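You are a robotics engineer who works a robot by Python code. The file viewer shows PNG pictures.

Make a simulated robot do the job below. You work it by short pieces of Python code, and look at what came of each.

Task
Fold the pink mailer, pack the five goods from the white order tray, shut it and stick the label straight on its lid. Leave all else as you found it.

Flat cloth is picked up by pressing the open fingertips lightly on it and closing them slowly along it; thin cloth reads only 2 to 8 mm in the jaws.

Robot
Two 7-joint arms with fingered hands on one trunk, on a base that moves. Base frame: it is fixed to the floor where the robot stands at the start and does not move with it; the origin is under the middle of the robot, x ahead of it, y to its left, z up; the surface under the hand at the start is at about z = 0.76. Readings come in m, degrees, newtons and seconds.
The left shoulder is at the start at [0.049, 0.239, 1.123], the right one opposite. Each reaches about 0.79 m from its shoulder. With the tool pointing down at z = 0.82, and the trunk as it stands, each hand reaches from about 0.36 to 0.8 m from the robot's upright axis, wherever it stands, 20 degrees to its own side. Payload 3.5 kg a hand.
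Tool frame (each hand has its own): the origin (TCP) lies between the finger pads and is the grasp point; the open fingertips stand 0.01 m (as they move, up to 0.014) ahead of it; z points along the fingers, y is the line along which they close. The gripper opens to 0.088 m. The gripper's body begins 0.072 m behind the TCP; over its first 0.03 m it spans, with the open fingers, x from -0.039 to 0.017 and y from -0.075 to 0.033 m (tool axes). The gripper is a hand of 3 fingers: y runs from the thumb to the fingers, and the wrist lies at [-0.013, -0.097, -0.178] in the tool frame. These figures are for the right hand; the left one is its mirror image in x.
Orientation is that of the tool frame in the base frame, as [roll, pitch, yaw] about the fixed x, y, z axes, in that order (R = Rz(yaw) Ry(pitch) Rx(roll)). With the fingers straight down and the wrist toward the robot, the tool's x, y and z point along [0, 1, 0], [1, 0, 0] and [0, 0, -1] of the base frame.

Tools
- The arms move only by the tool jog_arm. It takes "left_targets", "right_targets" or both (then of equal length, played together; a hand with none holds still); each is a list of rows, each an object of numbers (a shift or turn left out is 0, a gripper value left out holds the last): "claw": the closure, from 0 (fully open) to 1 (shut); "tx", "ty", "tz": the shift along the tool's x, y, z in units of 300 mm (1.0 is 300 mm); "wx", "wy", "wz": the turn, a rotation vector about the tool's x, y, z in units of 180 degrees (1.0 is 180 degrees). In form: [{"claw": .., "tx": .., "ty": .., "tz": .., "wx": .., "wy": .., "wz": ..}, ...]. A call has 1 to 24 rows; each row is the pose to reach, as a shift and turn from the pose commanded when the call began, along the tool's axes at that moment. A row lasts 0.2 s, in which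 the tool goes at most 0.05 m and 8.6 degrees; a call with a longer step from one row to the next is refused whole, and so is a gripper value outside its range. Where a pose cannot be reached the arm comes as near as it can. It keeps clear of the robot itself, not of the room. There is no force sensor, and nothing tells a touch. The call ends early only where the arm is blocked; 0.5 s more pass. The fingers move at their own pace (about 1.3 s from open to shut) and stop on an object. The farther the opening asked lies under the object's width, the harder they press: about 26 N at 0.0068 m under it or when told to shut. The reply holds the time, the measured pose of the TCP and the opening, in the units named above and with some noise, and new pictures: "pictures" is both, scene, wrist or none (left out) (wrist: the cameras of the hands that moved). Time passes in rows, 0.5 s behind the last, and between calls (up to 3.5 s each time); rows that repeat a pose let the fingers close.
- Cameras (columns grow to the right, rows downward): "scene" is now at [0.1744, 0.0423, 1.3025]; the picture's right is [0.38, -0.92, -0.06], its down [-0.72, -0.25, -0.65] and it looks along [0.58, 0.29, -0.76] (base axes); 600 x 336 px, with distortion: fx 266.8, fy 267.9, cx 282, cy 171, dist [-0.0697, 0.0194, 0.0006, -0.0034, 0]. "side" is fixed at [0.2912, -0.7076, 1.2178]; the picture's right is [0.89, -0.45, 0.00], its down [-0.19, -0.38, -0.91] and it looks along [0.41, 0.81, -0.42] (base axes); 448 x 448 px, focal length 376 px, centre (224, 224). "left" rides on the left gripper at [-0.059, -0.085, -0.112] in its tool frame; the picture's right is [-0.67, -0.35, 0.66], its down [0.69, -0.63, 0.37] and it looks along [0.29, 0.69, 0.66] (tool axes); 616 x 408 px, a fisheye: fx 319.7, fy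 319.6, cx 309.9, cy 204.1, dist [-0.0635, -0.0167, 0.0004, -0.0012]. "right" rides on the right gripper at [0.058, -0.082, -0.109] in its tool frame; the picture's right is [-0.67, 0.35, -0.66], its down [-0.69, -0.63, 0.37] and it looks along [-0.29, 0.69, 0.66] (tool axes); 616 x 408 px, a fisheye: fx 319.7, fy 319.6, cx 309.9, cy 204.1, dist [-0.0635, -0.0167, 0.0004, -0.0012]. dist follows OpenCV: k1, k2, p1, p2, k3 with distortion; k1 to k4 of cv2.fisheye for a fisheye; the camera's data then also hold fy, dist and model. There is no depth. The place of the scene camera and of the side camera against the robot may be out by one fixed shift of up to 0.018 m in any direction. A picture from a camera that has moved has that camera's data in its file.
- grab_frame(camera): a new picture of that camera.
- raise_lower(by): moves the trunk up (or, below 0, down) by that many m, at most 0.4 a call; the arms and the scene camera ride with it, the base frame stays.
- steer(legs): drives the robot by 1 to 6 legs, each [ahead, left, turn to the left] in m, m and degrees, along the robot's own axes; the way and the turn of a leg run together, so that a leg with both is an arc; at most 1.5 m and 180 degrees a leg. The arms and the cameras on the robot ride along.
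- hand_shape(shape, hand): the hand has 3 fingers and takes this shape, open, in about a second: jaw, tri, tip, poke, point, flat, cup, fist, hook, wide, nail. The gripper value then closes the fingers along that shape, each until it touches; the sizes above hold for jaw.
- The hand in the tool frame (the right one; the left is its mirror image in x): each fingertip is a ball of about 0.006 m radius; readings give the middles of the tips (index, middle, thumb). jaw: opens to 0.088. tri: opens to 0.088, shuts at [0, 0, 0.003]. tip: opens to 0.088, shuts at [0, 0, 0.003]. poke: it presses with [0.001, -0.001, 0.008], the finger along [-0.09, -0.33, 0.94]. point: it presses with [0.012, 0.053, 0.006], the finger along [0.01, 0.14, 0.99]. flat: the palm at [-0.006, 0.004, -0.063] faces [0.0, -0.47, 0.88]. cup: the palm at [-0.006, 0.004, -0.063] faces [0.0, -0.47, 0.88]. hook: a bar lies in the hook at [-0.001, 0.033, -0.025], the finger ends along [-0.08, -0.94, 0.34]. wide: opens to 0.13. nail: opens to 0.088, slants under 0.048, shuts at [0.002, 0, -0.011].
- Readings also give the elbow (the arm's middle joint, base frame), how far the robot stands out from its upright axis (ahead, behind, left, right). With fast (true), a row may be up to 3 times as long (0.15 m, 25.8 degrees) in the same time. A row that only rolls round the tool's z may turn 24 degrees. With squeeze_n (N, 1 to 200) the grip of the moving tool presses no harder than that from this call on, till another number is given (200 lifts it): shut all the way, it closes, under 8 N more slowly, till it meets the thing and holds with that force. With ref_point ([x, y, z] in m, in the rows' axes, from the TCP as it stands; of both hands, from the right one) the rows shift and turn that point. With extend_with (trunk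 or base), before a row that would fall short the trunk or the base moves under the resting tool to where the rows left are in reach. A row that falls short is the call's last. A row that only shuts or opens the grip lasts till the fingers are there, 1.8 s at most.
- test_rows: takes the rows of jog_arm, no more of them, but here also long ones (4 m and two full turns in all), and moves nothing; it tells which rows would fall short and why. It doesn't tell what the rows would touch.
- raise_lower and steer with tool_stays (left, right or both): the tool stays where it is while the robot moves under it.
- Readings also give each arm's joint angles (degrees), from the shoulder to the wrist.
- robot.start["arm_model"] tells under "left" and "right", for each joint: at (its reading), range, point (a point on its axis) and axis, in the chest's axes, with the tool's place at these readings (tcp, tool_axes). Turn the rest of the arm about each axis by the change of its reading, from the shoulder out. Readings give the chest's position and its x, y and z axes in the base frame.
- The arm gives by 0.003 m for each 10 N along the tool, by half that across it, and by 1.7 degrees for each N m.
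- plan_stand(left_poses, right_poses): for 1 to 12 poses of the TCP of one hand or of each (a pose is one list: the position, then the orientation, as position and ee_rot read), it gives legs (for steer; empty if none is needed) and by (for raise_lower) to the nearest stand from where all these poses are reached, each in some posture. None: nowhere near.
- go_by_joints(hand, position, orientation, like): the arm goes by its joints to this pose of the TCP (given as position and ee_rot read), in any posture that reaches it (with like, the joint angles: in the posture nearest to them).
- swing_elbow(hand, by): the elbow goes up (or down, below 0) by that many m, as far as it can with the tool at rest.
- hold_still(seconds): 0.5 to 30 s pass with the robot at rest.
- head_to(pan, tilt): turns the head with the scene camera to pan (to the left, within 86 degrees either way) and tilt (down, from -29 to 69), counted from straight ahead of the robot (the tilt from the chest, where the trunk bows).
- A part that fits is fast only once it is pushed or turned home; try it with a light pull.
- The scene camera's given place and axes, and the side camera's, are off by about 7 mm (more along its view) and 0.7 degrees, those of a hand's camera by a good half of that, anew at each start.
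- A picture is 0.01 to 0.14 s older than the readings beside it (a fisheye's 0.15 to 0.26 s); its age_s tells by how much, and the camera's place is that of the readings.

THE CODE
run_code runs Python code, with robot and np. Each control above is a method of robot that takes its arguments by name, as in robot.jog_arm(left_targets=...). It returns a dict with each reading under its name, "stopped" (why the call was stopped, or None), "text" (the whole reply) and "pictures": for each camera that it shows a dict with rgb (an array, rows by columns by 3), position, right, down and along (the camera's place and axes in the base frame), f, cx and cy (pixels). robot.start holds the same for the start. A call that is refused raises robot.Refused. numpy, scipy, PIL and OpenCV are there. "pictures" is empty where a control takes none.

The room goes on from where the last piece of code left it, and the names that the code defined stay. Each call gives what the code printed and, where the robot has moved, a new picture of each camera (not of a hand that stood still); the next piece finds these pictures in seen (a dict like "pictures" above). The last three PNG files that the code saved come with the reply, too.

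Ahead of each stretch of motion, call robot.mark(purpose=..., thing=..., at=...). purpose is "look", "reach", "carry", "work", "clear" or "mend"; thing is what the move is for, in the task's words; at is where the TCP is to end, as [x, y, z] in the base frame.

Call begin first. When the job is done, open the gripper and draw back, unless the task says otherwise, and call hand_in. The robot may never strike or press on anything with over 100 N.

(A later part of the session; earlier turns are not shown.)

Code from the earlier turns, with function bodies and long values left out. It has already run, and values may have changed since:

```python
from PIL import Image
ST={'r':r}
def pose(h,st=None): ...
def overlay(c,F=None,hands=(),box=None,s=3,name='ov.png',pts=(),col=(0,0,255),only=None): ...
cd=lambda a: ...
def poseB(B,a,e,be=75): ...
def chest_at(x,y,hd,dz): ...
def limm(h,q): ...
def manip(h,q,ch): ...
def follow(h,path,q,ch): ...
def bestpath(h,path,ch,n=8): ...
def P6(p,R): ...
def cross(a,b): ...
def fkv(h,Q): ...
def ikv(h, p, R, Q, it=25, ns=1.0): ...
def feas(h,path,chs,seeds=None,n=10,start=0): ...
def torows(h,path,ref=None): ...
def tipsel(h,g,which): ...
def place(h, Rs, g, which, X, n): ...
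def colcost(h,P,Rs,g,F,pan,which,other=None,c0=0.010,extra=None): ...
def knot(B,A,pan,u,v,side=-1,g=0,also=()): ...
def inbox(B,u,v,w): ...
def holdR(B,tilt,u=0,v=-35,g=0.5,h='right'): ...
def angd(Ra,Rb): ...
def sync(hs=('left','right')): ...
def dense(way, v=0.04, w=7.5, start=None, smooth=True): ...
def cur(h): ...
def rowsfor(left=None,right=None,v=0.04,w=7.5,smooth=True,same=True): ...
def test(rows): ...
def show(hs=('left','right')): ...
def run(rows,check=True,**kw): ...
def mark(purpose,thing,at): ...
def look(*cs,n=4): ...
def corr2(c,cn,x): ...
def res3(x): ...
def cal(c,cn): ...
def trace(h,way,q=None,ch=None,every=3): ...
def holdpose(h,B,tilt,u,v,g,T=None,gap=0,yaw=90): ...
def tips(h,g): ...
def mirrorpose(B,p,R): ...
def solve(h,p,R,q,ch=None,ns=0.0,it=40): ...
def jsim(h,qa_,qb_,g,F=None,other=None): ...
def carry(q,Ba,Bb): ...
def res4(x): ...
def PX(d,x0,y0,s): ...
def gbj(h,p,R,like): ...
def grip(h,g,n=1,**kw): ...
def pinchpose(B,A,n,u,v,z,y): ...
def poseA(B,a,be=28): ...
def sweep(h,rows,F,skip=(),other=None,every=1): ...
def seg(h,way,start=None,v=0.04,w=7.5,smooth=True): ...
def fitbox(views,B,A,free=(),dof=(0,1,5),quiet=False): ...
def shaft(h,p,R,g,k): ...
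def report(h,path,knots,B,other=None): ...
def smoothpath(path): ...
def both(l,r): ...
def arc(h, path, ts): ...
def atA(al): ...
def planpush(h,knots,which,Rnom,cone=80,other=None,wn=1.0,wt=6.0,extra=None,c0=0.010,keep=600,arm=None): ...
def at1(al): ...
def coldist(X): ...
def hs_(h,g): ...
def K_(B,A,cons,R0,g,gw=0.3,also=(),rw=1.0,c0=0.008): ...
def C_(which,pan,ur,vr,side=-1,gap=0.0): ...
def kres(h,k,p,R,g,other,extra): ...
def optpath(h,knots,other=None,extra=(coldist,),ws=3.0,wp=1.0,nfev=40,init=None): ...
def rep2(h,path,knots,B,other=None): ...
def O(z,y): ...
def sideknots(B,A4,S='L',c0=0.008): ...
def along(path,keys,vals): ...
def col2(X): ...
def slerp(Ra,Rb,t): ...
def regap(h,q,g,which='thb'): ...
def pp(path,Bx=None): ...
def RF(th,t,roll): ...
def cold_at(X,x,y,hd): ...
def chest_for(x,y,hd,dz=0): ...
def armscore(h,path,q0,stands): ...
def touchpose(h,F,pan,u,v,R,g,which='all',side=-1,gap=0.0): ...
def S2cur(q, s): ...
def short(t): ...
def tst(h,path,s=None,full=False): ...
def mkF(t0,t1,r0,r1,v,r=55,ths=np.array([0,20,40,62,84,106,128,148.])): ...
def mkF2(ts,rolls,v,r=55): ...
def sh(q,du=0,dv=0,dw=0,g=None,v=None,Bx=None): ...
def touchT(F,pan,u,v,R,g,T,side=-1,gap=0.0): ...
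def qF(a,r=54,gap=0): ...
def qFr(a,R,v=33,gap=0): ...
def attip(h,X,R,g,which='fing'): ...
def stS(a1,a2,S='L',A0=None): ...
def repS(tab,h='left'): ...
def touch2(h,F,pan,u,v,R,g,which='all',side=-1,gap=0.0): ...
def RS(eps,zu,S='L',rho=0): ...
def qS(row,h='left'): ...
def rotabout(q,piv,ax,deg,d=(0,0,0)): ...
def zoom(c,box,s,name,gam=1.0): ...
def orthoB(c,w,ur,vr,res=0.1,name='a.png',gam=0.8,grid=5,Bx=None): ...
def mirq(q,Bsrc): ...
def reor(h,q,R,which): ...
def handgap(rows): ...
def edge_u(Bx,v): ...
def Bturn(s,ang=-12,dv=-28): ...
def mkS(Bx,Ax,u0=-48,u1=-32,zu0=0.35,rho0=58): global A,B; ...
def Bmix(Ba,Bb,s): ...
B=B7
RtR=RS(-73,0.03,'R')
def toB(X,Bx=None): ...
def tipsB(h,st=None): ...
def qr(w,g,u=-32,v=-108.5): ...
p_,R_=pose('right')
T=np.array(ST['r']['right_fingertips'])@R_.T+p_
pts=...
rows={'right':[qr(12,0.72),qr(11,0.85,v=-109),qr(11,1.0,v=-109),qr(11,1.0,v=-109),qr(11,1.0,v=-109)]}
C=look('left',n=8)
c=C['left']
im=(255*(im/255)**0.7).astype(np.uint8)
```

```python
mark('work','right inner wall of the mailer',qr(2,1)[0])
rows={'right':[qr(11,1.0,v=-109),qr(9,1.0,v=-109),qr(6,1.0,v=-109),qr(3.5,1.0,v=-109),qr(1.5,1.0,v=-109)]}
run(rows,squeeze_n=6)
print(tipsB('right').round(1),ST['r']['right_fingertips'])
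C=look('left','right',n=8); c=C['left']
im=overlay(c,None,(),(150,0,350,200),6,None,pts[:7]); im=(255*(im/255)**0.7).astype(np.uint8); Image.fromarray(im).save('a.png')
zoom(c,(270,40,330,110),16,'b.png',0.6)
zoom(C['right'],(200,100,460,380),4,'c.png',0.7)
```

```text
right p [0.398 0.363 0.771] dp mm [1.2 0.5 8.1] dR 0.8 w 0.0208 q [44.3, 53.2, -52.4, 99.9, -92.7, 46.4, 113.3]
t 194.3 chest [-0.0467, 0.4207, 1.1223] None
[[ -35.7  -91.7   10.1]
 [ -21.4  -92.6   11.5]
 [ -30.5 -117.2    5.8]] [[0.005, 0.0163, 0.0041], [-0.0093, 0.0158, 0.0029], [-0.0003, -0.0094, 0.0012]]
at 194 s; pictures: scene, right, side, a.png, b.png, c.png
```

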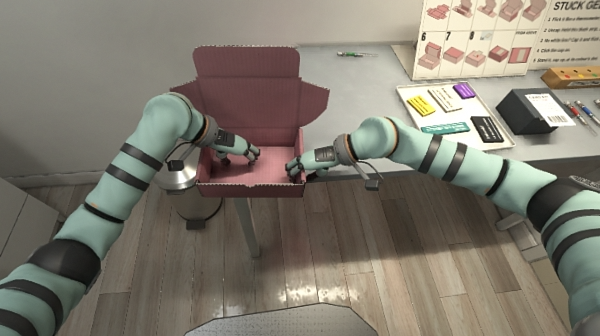

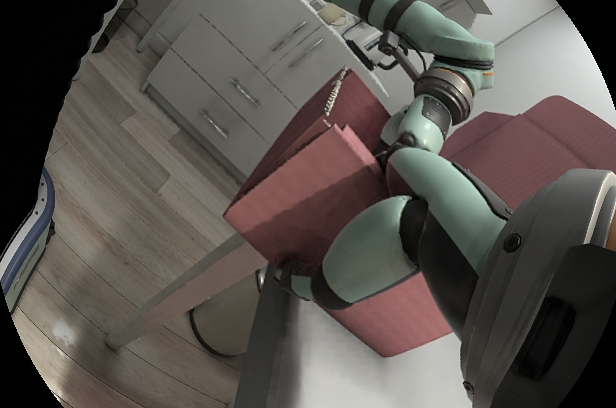

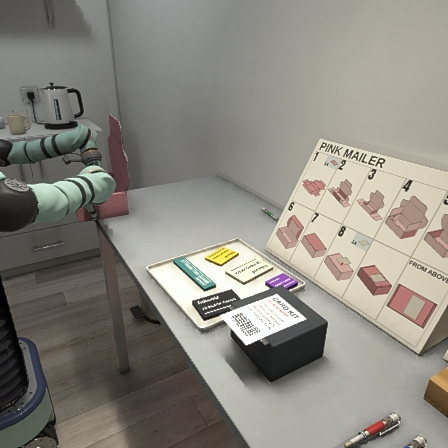

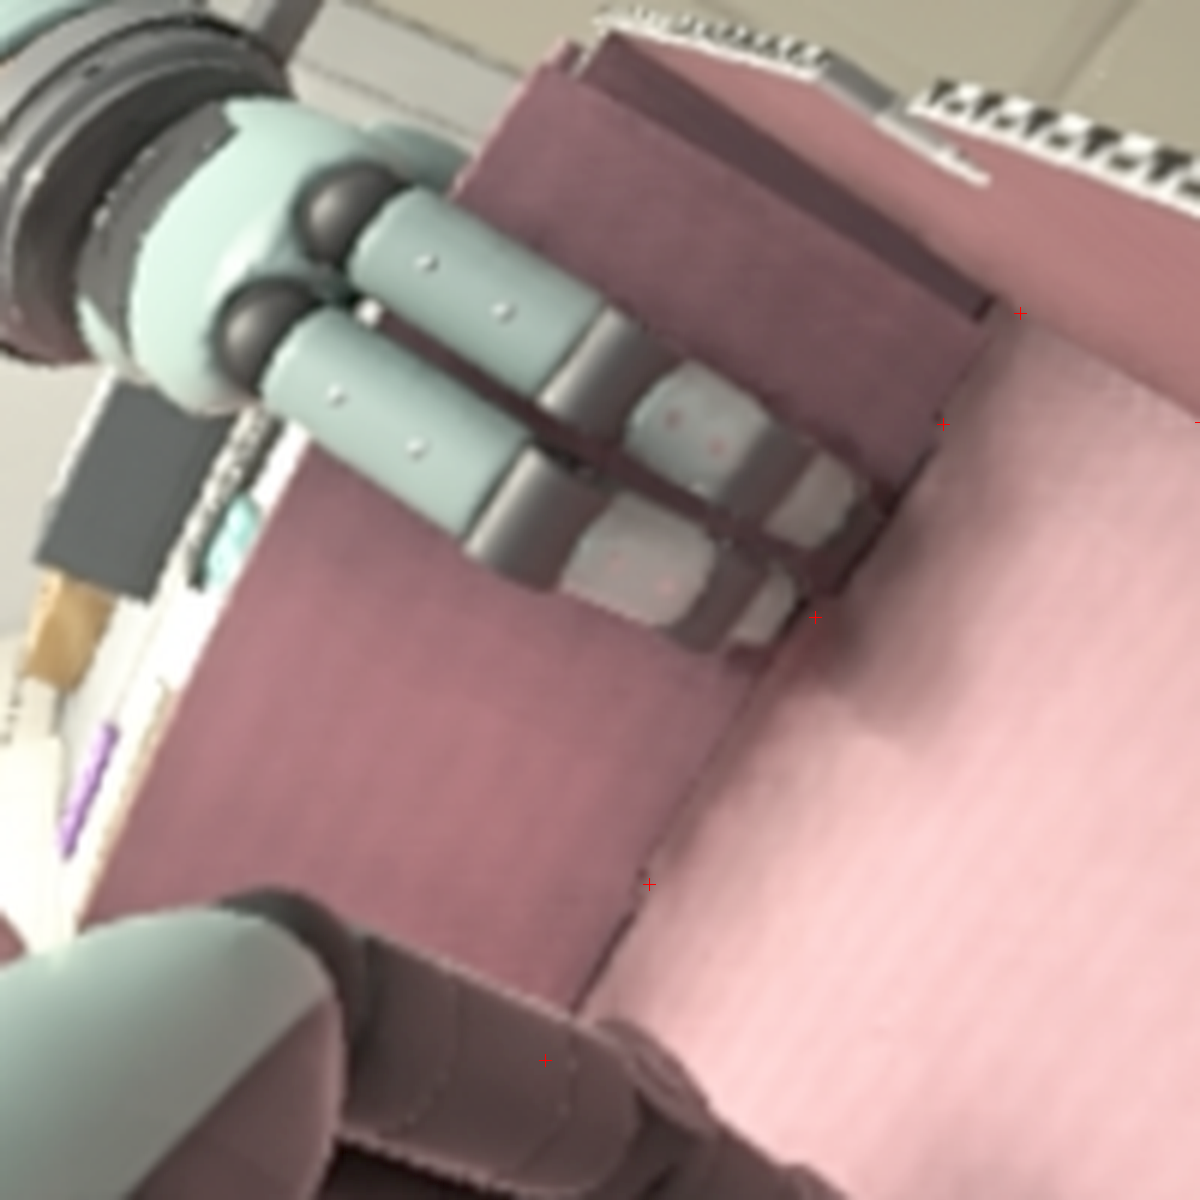

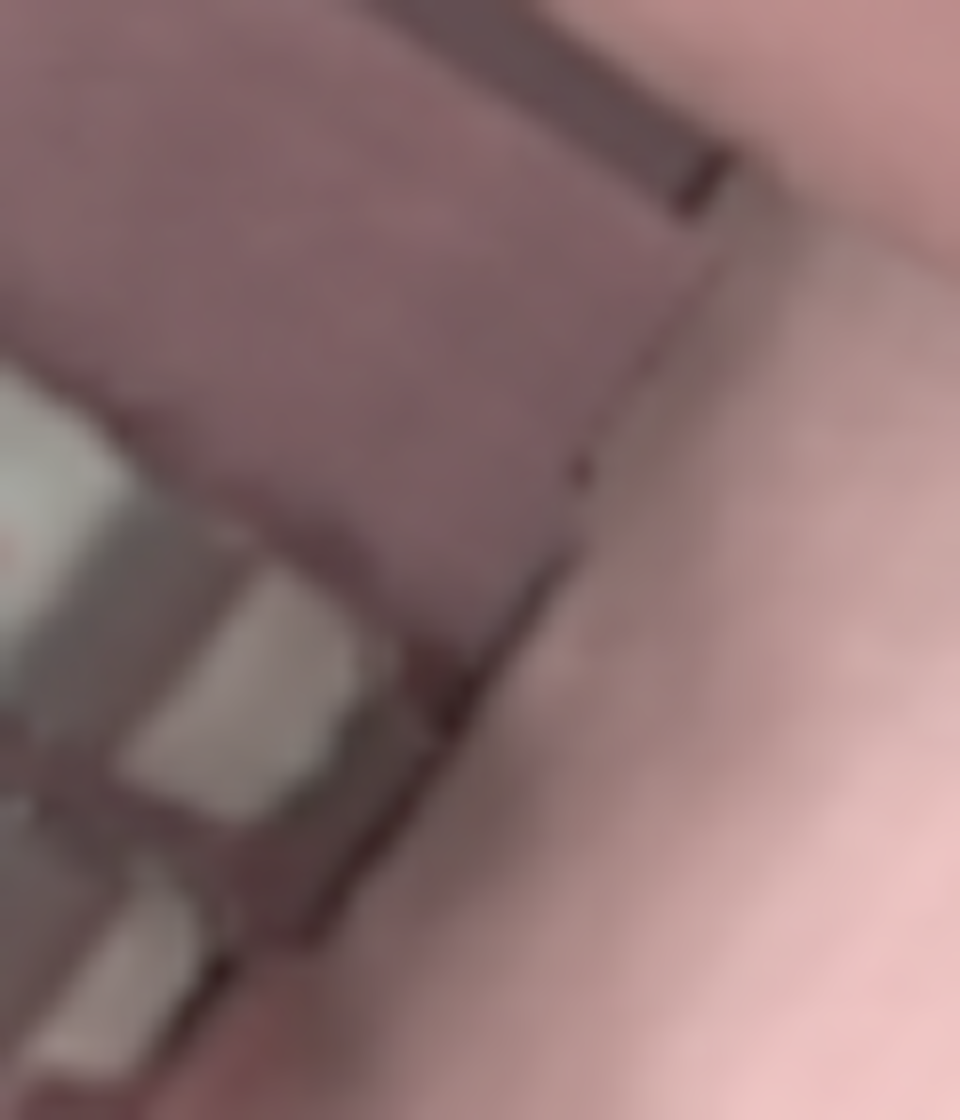

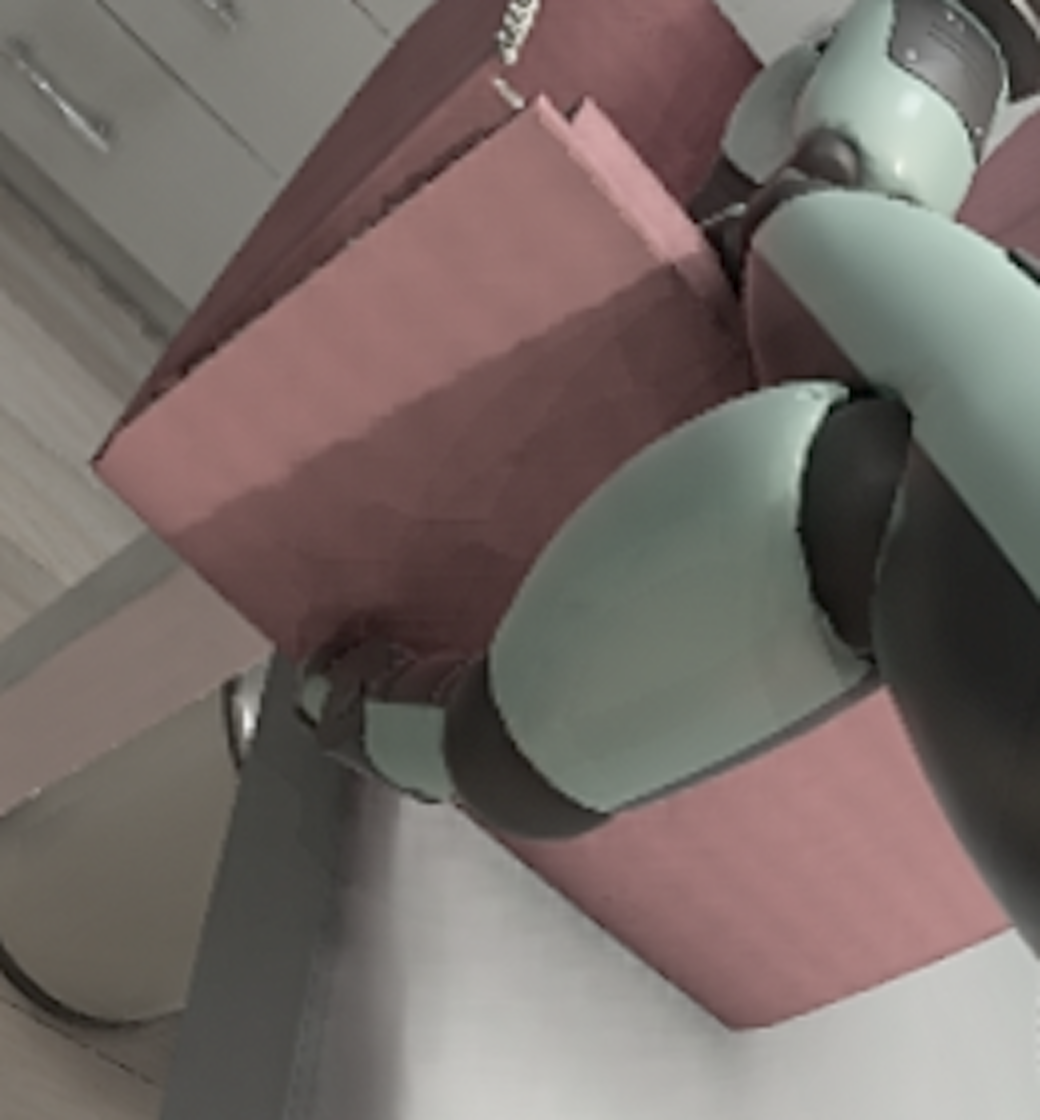

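```python
def qr2(w,g,eps=-73,u=-32,v=-109): return (inbox(B,u,v,w),RS(eps,0.03,'R'),g)
print(np.abs(qr2(1,1)[1]-RtR).max())
rows={'right':[qr2(6,0.72),qr2(10,0.72,-75),qr2(10.5,0.88,-76),qr2(11.5,1.0,-75),qr2(13,1.0,-73),qr2(14.5,1.0,-71),qr2(16,1.0,-69)]}
mark('work','right inner wall of the mailer',rows['right'][-1][0])
run(rows,squeeze_n=200)
print(tipsB('right').round(1),ST['r']['right_fingertips'])
C=look('left','right',n=8); c=C['left']
im=overlay(c,None,(),(150,0,350,200),6,None,pts[:7]); im=(255*(im/255)**0.7).astype(np.uint8); Image.fromarray(im).save('a.png')
zoom(c,(270,40,330,110),16,'b.png',0.6)
zoom(C['right'],(200,100,460,380),4,'c.png',0.7)
```

```text
0.0
right p [0.399 0.36  0.774] dp mm [ 2.1 -2.7 -3.4] dR 3.2 w 0.0132 q [42.9, 53.9, -51.0, 100.5, -90.3, 46.0, 111.4]
t 196.1 chest [-0.0423, 0.4181, 1.1215] None
[[ -33.6 -103.7   14.5]
 [ -21.3 -102.9   15.4]
 [ -28.6 -119.9    8.9]] [[0.0038, 0.0082, 0.0005], [-0.0085, 0.0093, 0.0003], [-0.0013, -0.0089, 0.001]]
at 196 s; pictures: scene, right, side, a.png, b.png, c.png
```

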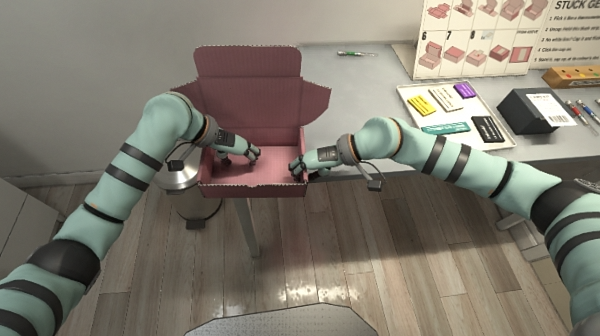

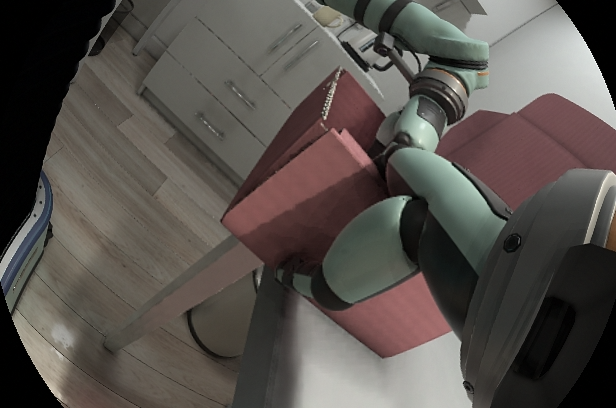

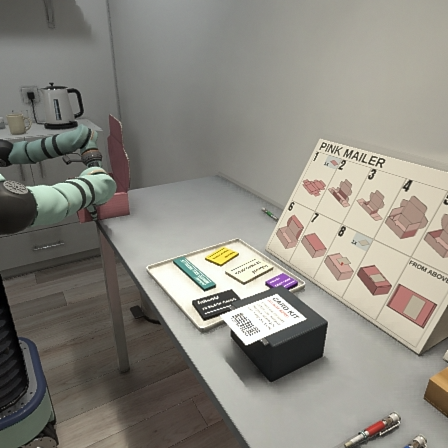

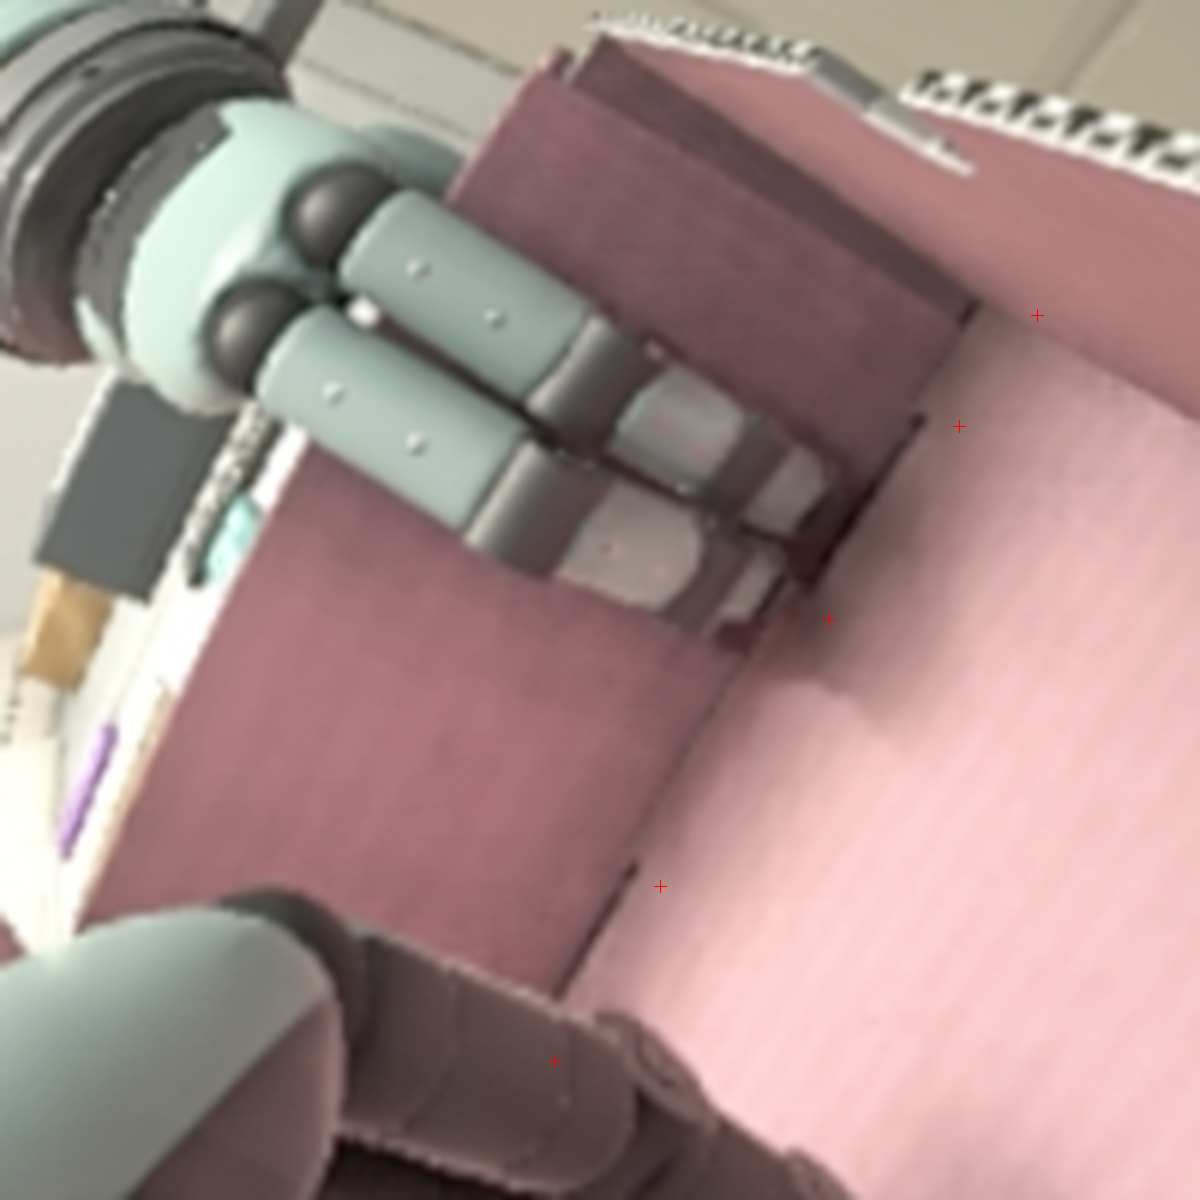

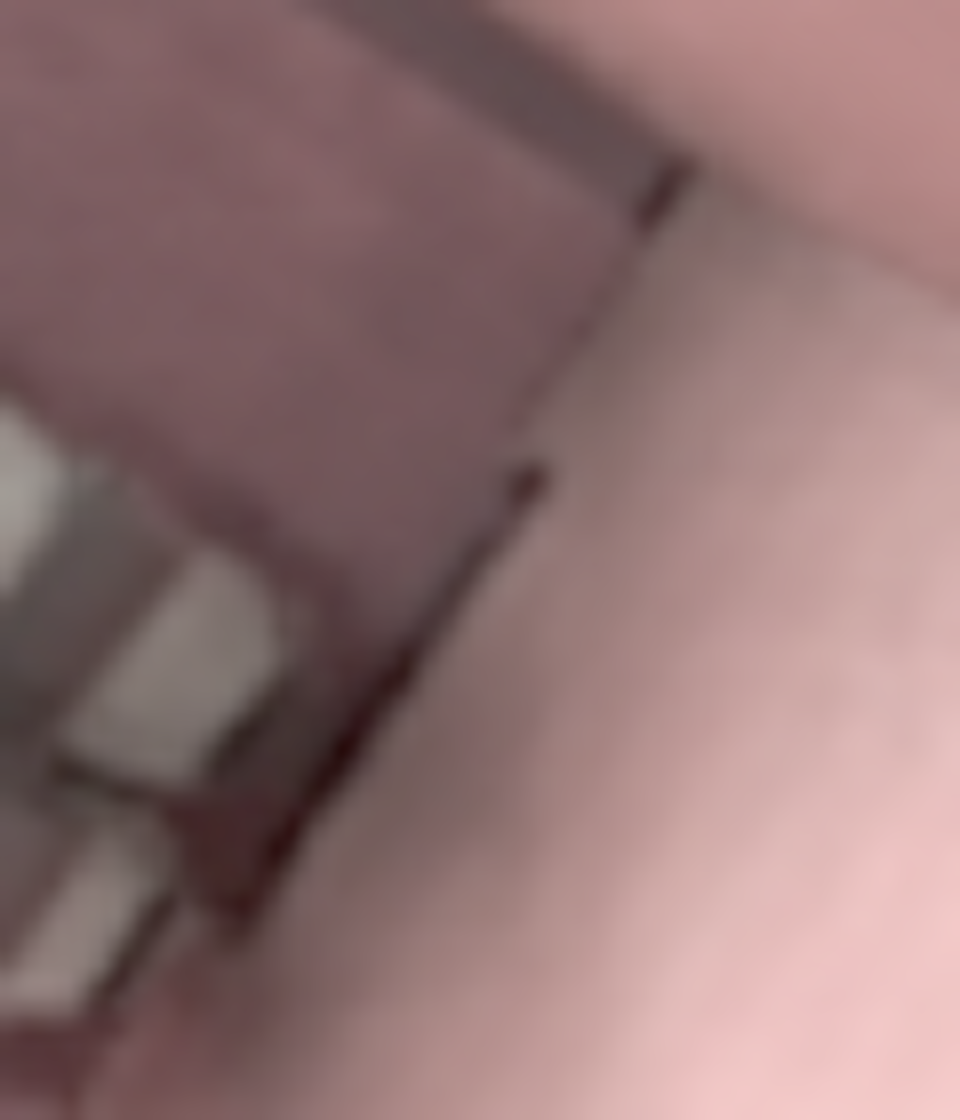

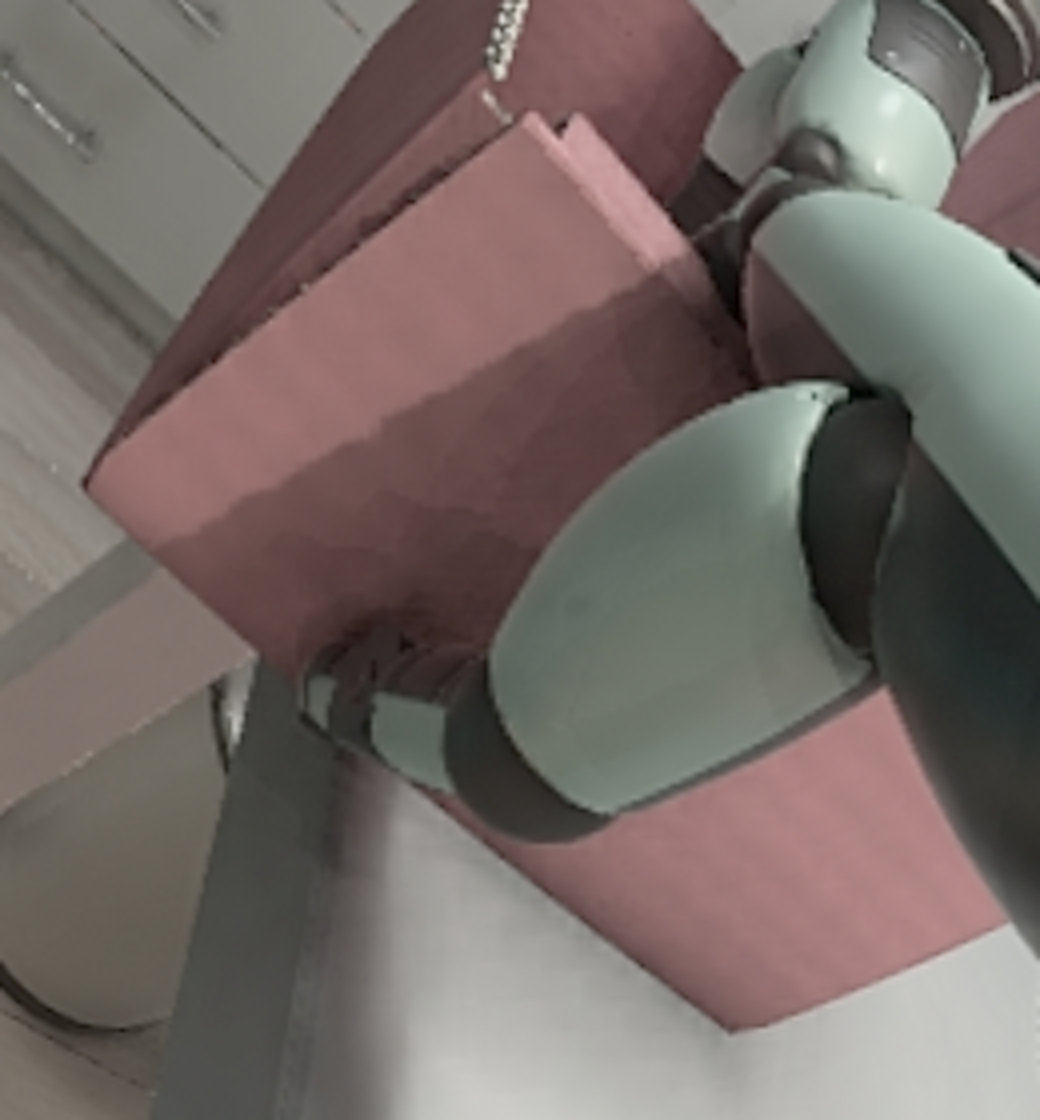

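```python
uu,vv=-30.5,-112.5
mark('work','right inner wall of the mailer',qr2(2,1,-73,uu,vv)[0])
run({'right':[qr2(13,1.0,-72,uu,-111.5),qr2(10.5,1.0,-74,uu,vv)]})
print(tipsB('right').round(1),ST['r']['right_fingertips'])
run({'right':[qr2(9,1.0,-74,uu,vv),qr2(6,1.0,-73.5,uu,vv),qr2(3.5,1.0,-73,uu,vv),qr2(1,1.0,-73,uu,vv)]},squeeze_n=6)
print(tipsB('right').round(1),ST['r']['right_fingertips'])
C=look('left','right',n=8); c=C['left']
im=overlay(c,None,(),(150,0,350,200),6,None,pts[:7]); im=(255*(im/255)**0.7).astype(np.uint8); Image.fromarray(im).save('a.png')
zoom(c,(270,40,330,110),16,'b.png',0.6)
zoom(C['right'],(200,100,460,380),4,'c.png',0.7)
```

```text
right p [0.398 0.357 0.773] dp mm [ 0.  -2.2  1.2] dR 1.6 w 0.0131 q [45.6, 54.5, -53.4, 100.9, -94.3, 47.0, 115.8]
t 196.8 chest [-0.044, 0.4177, 1.1223] None
[[ -35.9 -104.5   12.8]
 [ -22.3 -104.1   13.3]
 [ -30.6 -120.4   10.8]] [[0.0056, 0.0101, 0.0013], [-0.008, 0.0107, 0.0013], [0.0001, -0.0057, -0.0005]]
right p [0.399 0.358 0.769] dp mm [ 0.6 -1.1  7. ] dR 1.2 w 0.0185 q [44.4, 53.8, -52.6, 99.7, -92.3, 46.4, 113.0]
t 198.1 chest [-0.0455, 0.4199, 1.1221] None
[[ -35.  -100.3    9.7]
 [ -20.8 -101.2   10.7]
 [ -30.  -122.1    5.6]] [[0.0053, 0.0132, 0.0018], [-0.0089, 0.0127, 0.0011], [0.0001, -0.0089, 0.0]]
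at 198 s; pictures: scene, right, side, a.png, b.png, c.png
```

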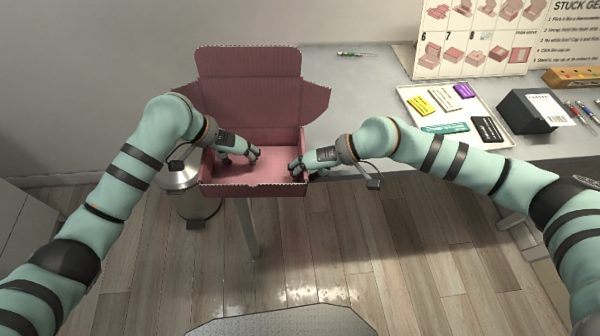

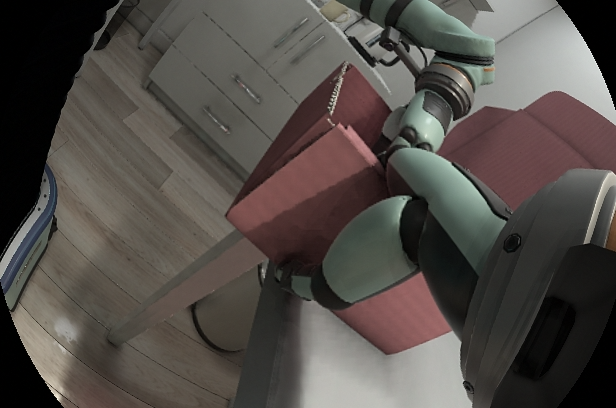

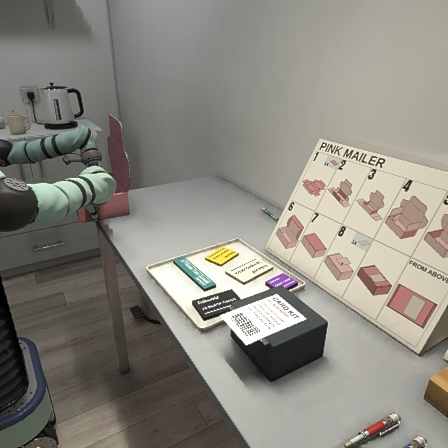

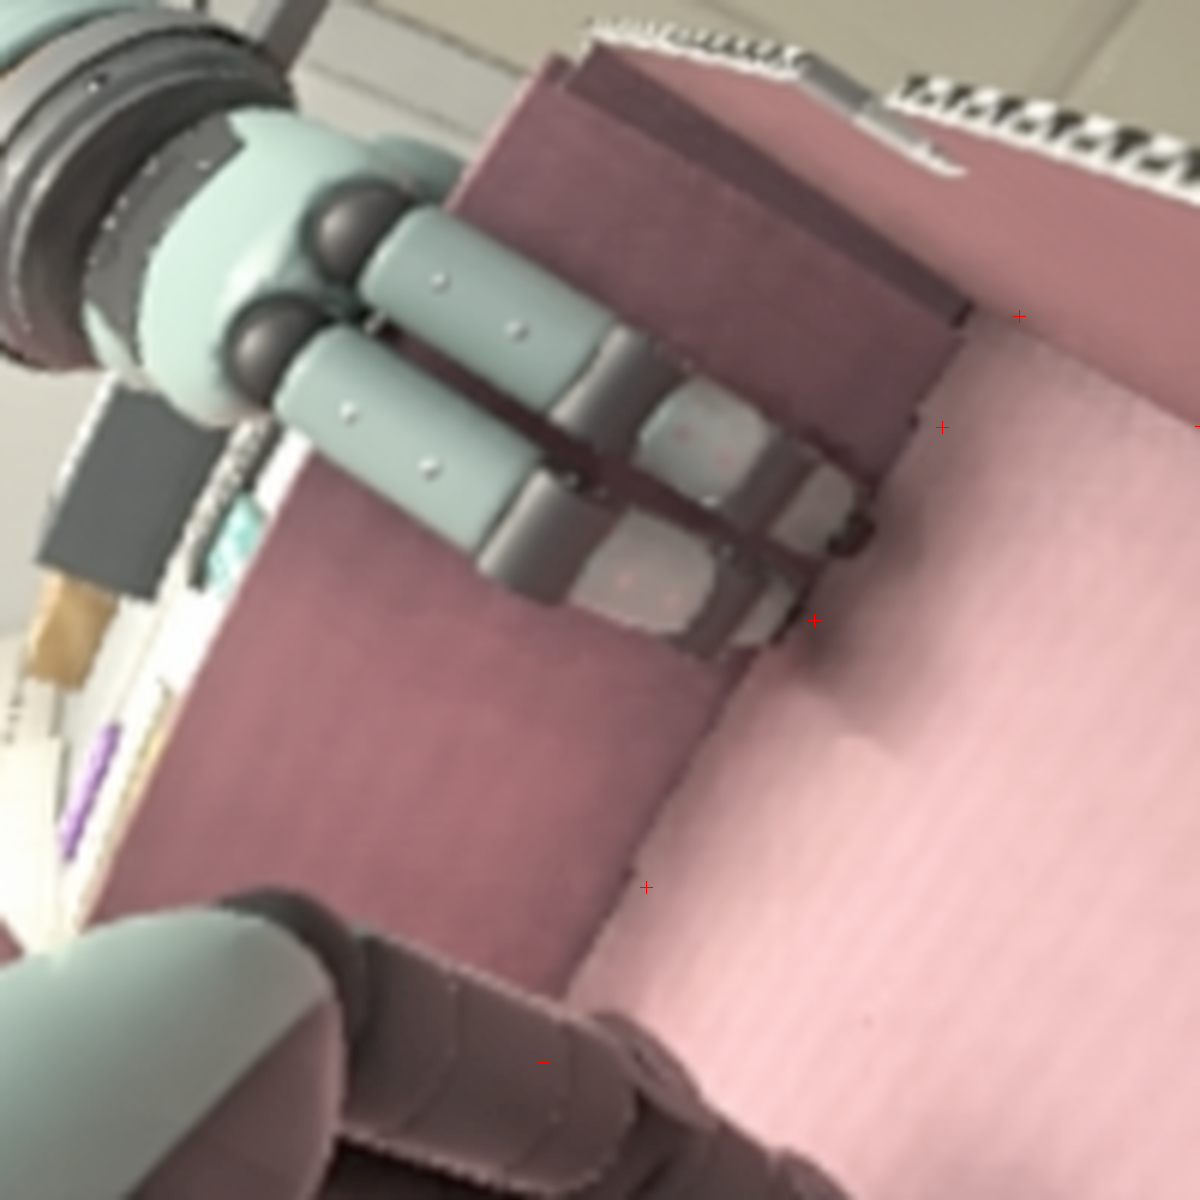

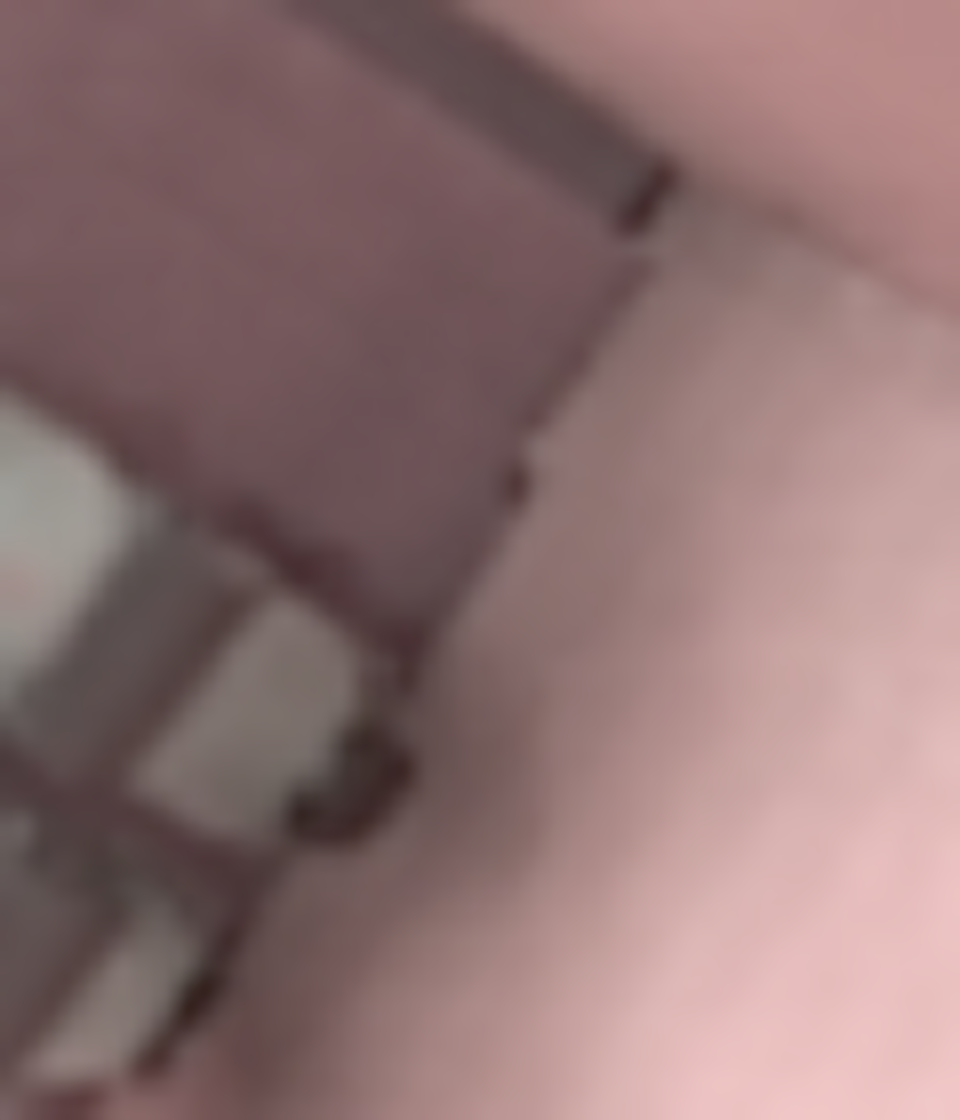

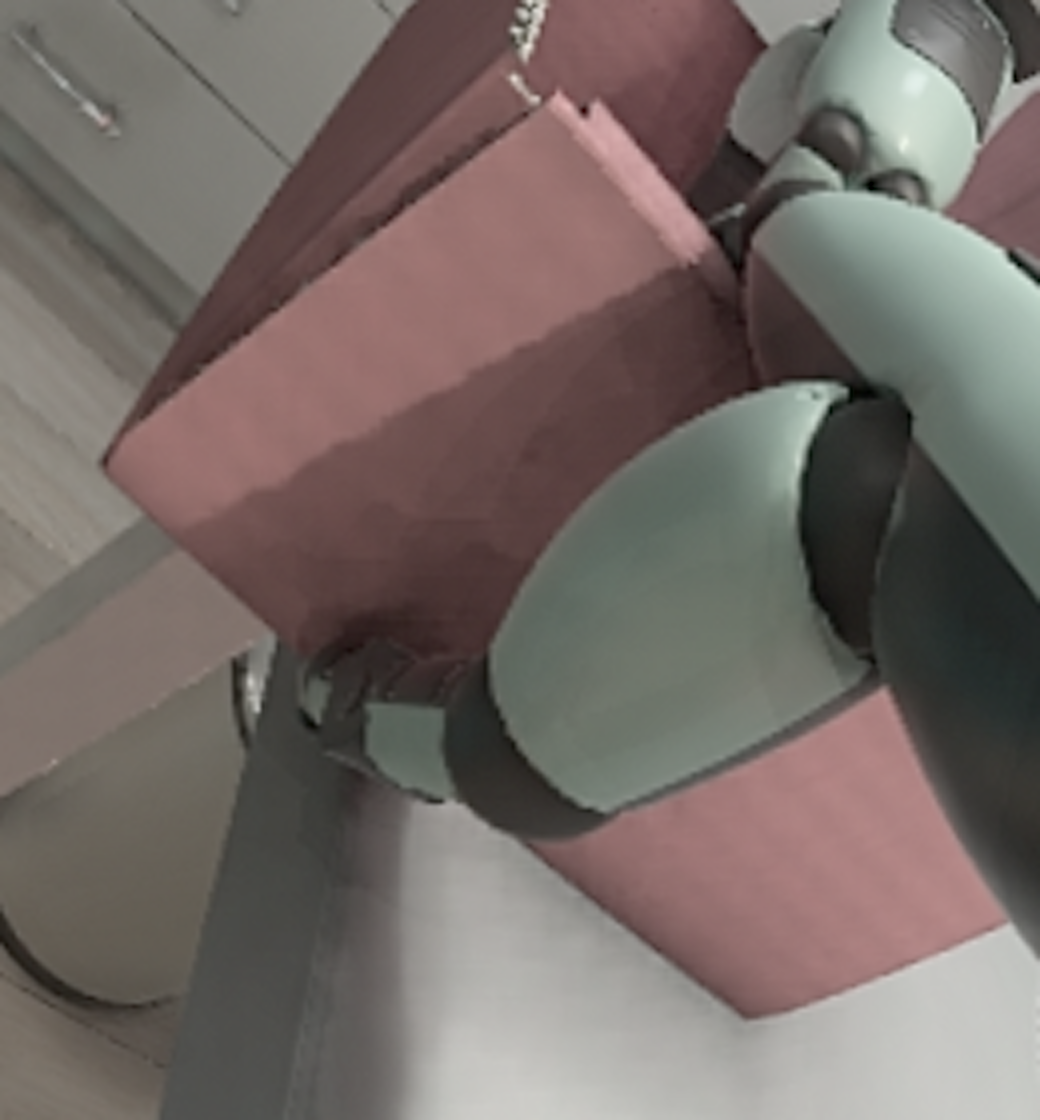

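```python
mark('clear','right side wall of the mailer',qr2(22,1,-73,uu,vv)[0])
run({'right':[qr2(1,0.82,-73,uu,vv),qr2(1,0.7,-73,uu,vv),qr2(3,0.6,-73,uu,vv),qr2(6,0.6,-73,uu,vv),qr2(9,0.6,-73,uu,vv),qr2(14,0.6,-73,uu,vv),qr2(22,0.6,-73,uu,vv)]})
print(tipsB('right').round(1),ST['r']['right_fingertips'])
C=look('left','right','scene','side',n=8); c=C['left']
im=overlay(c,None,(),(150,0,350,200),6,None,pts[:7]); im=(255*(im/255)**0.7).astype(np.uint8); Image.fromarray(im).save('a.png')
zoom(c,(270,40,330,110),16,'b.png',0.6)
zoom(C['right'],(200,100,460,380),4,'c.png',0.7)
```

```text
right p [0.399 0.358 0.783] dp mm [ 0.6 -1.3 -0.5] dR 0.2 w 0.0351 q [44.2, 55.0, -51.3, 101.8, -91.3, 46.8, 113.3]
t 200.7 chest [-0.0431, 0.417, 1.1216] None
[[ -34.4  -90.    23.1]
 [ -20.8  -91.1   25.7]
 [ -29.5 -136.4   12.8]] [[0.0048, 0.0232, 0.0053], [-0.0089, 0.0229, 0.0029], [-0.0003, -0.0242, 0.0017]]
at 201 s; pictures: scene, right, side, a.png, b.png, c.png
```

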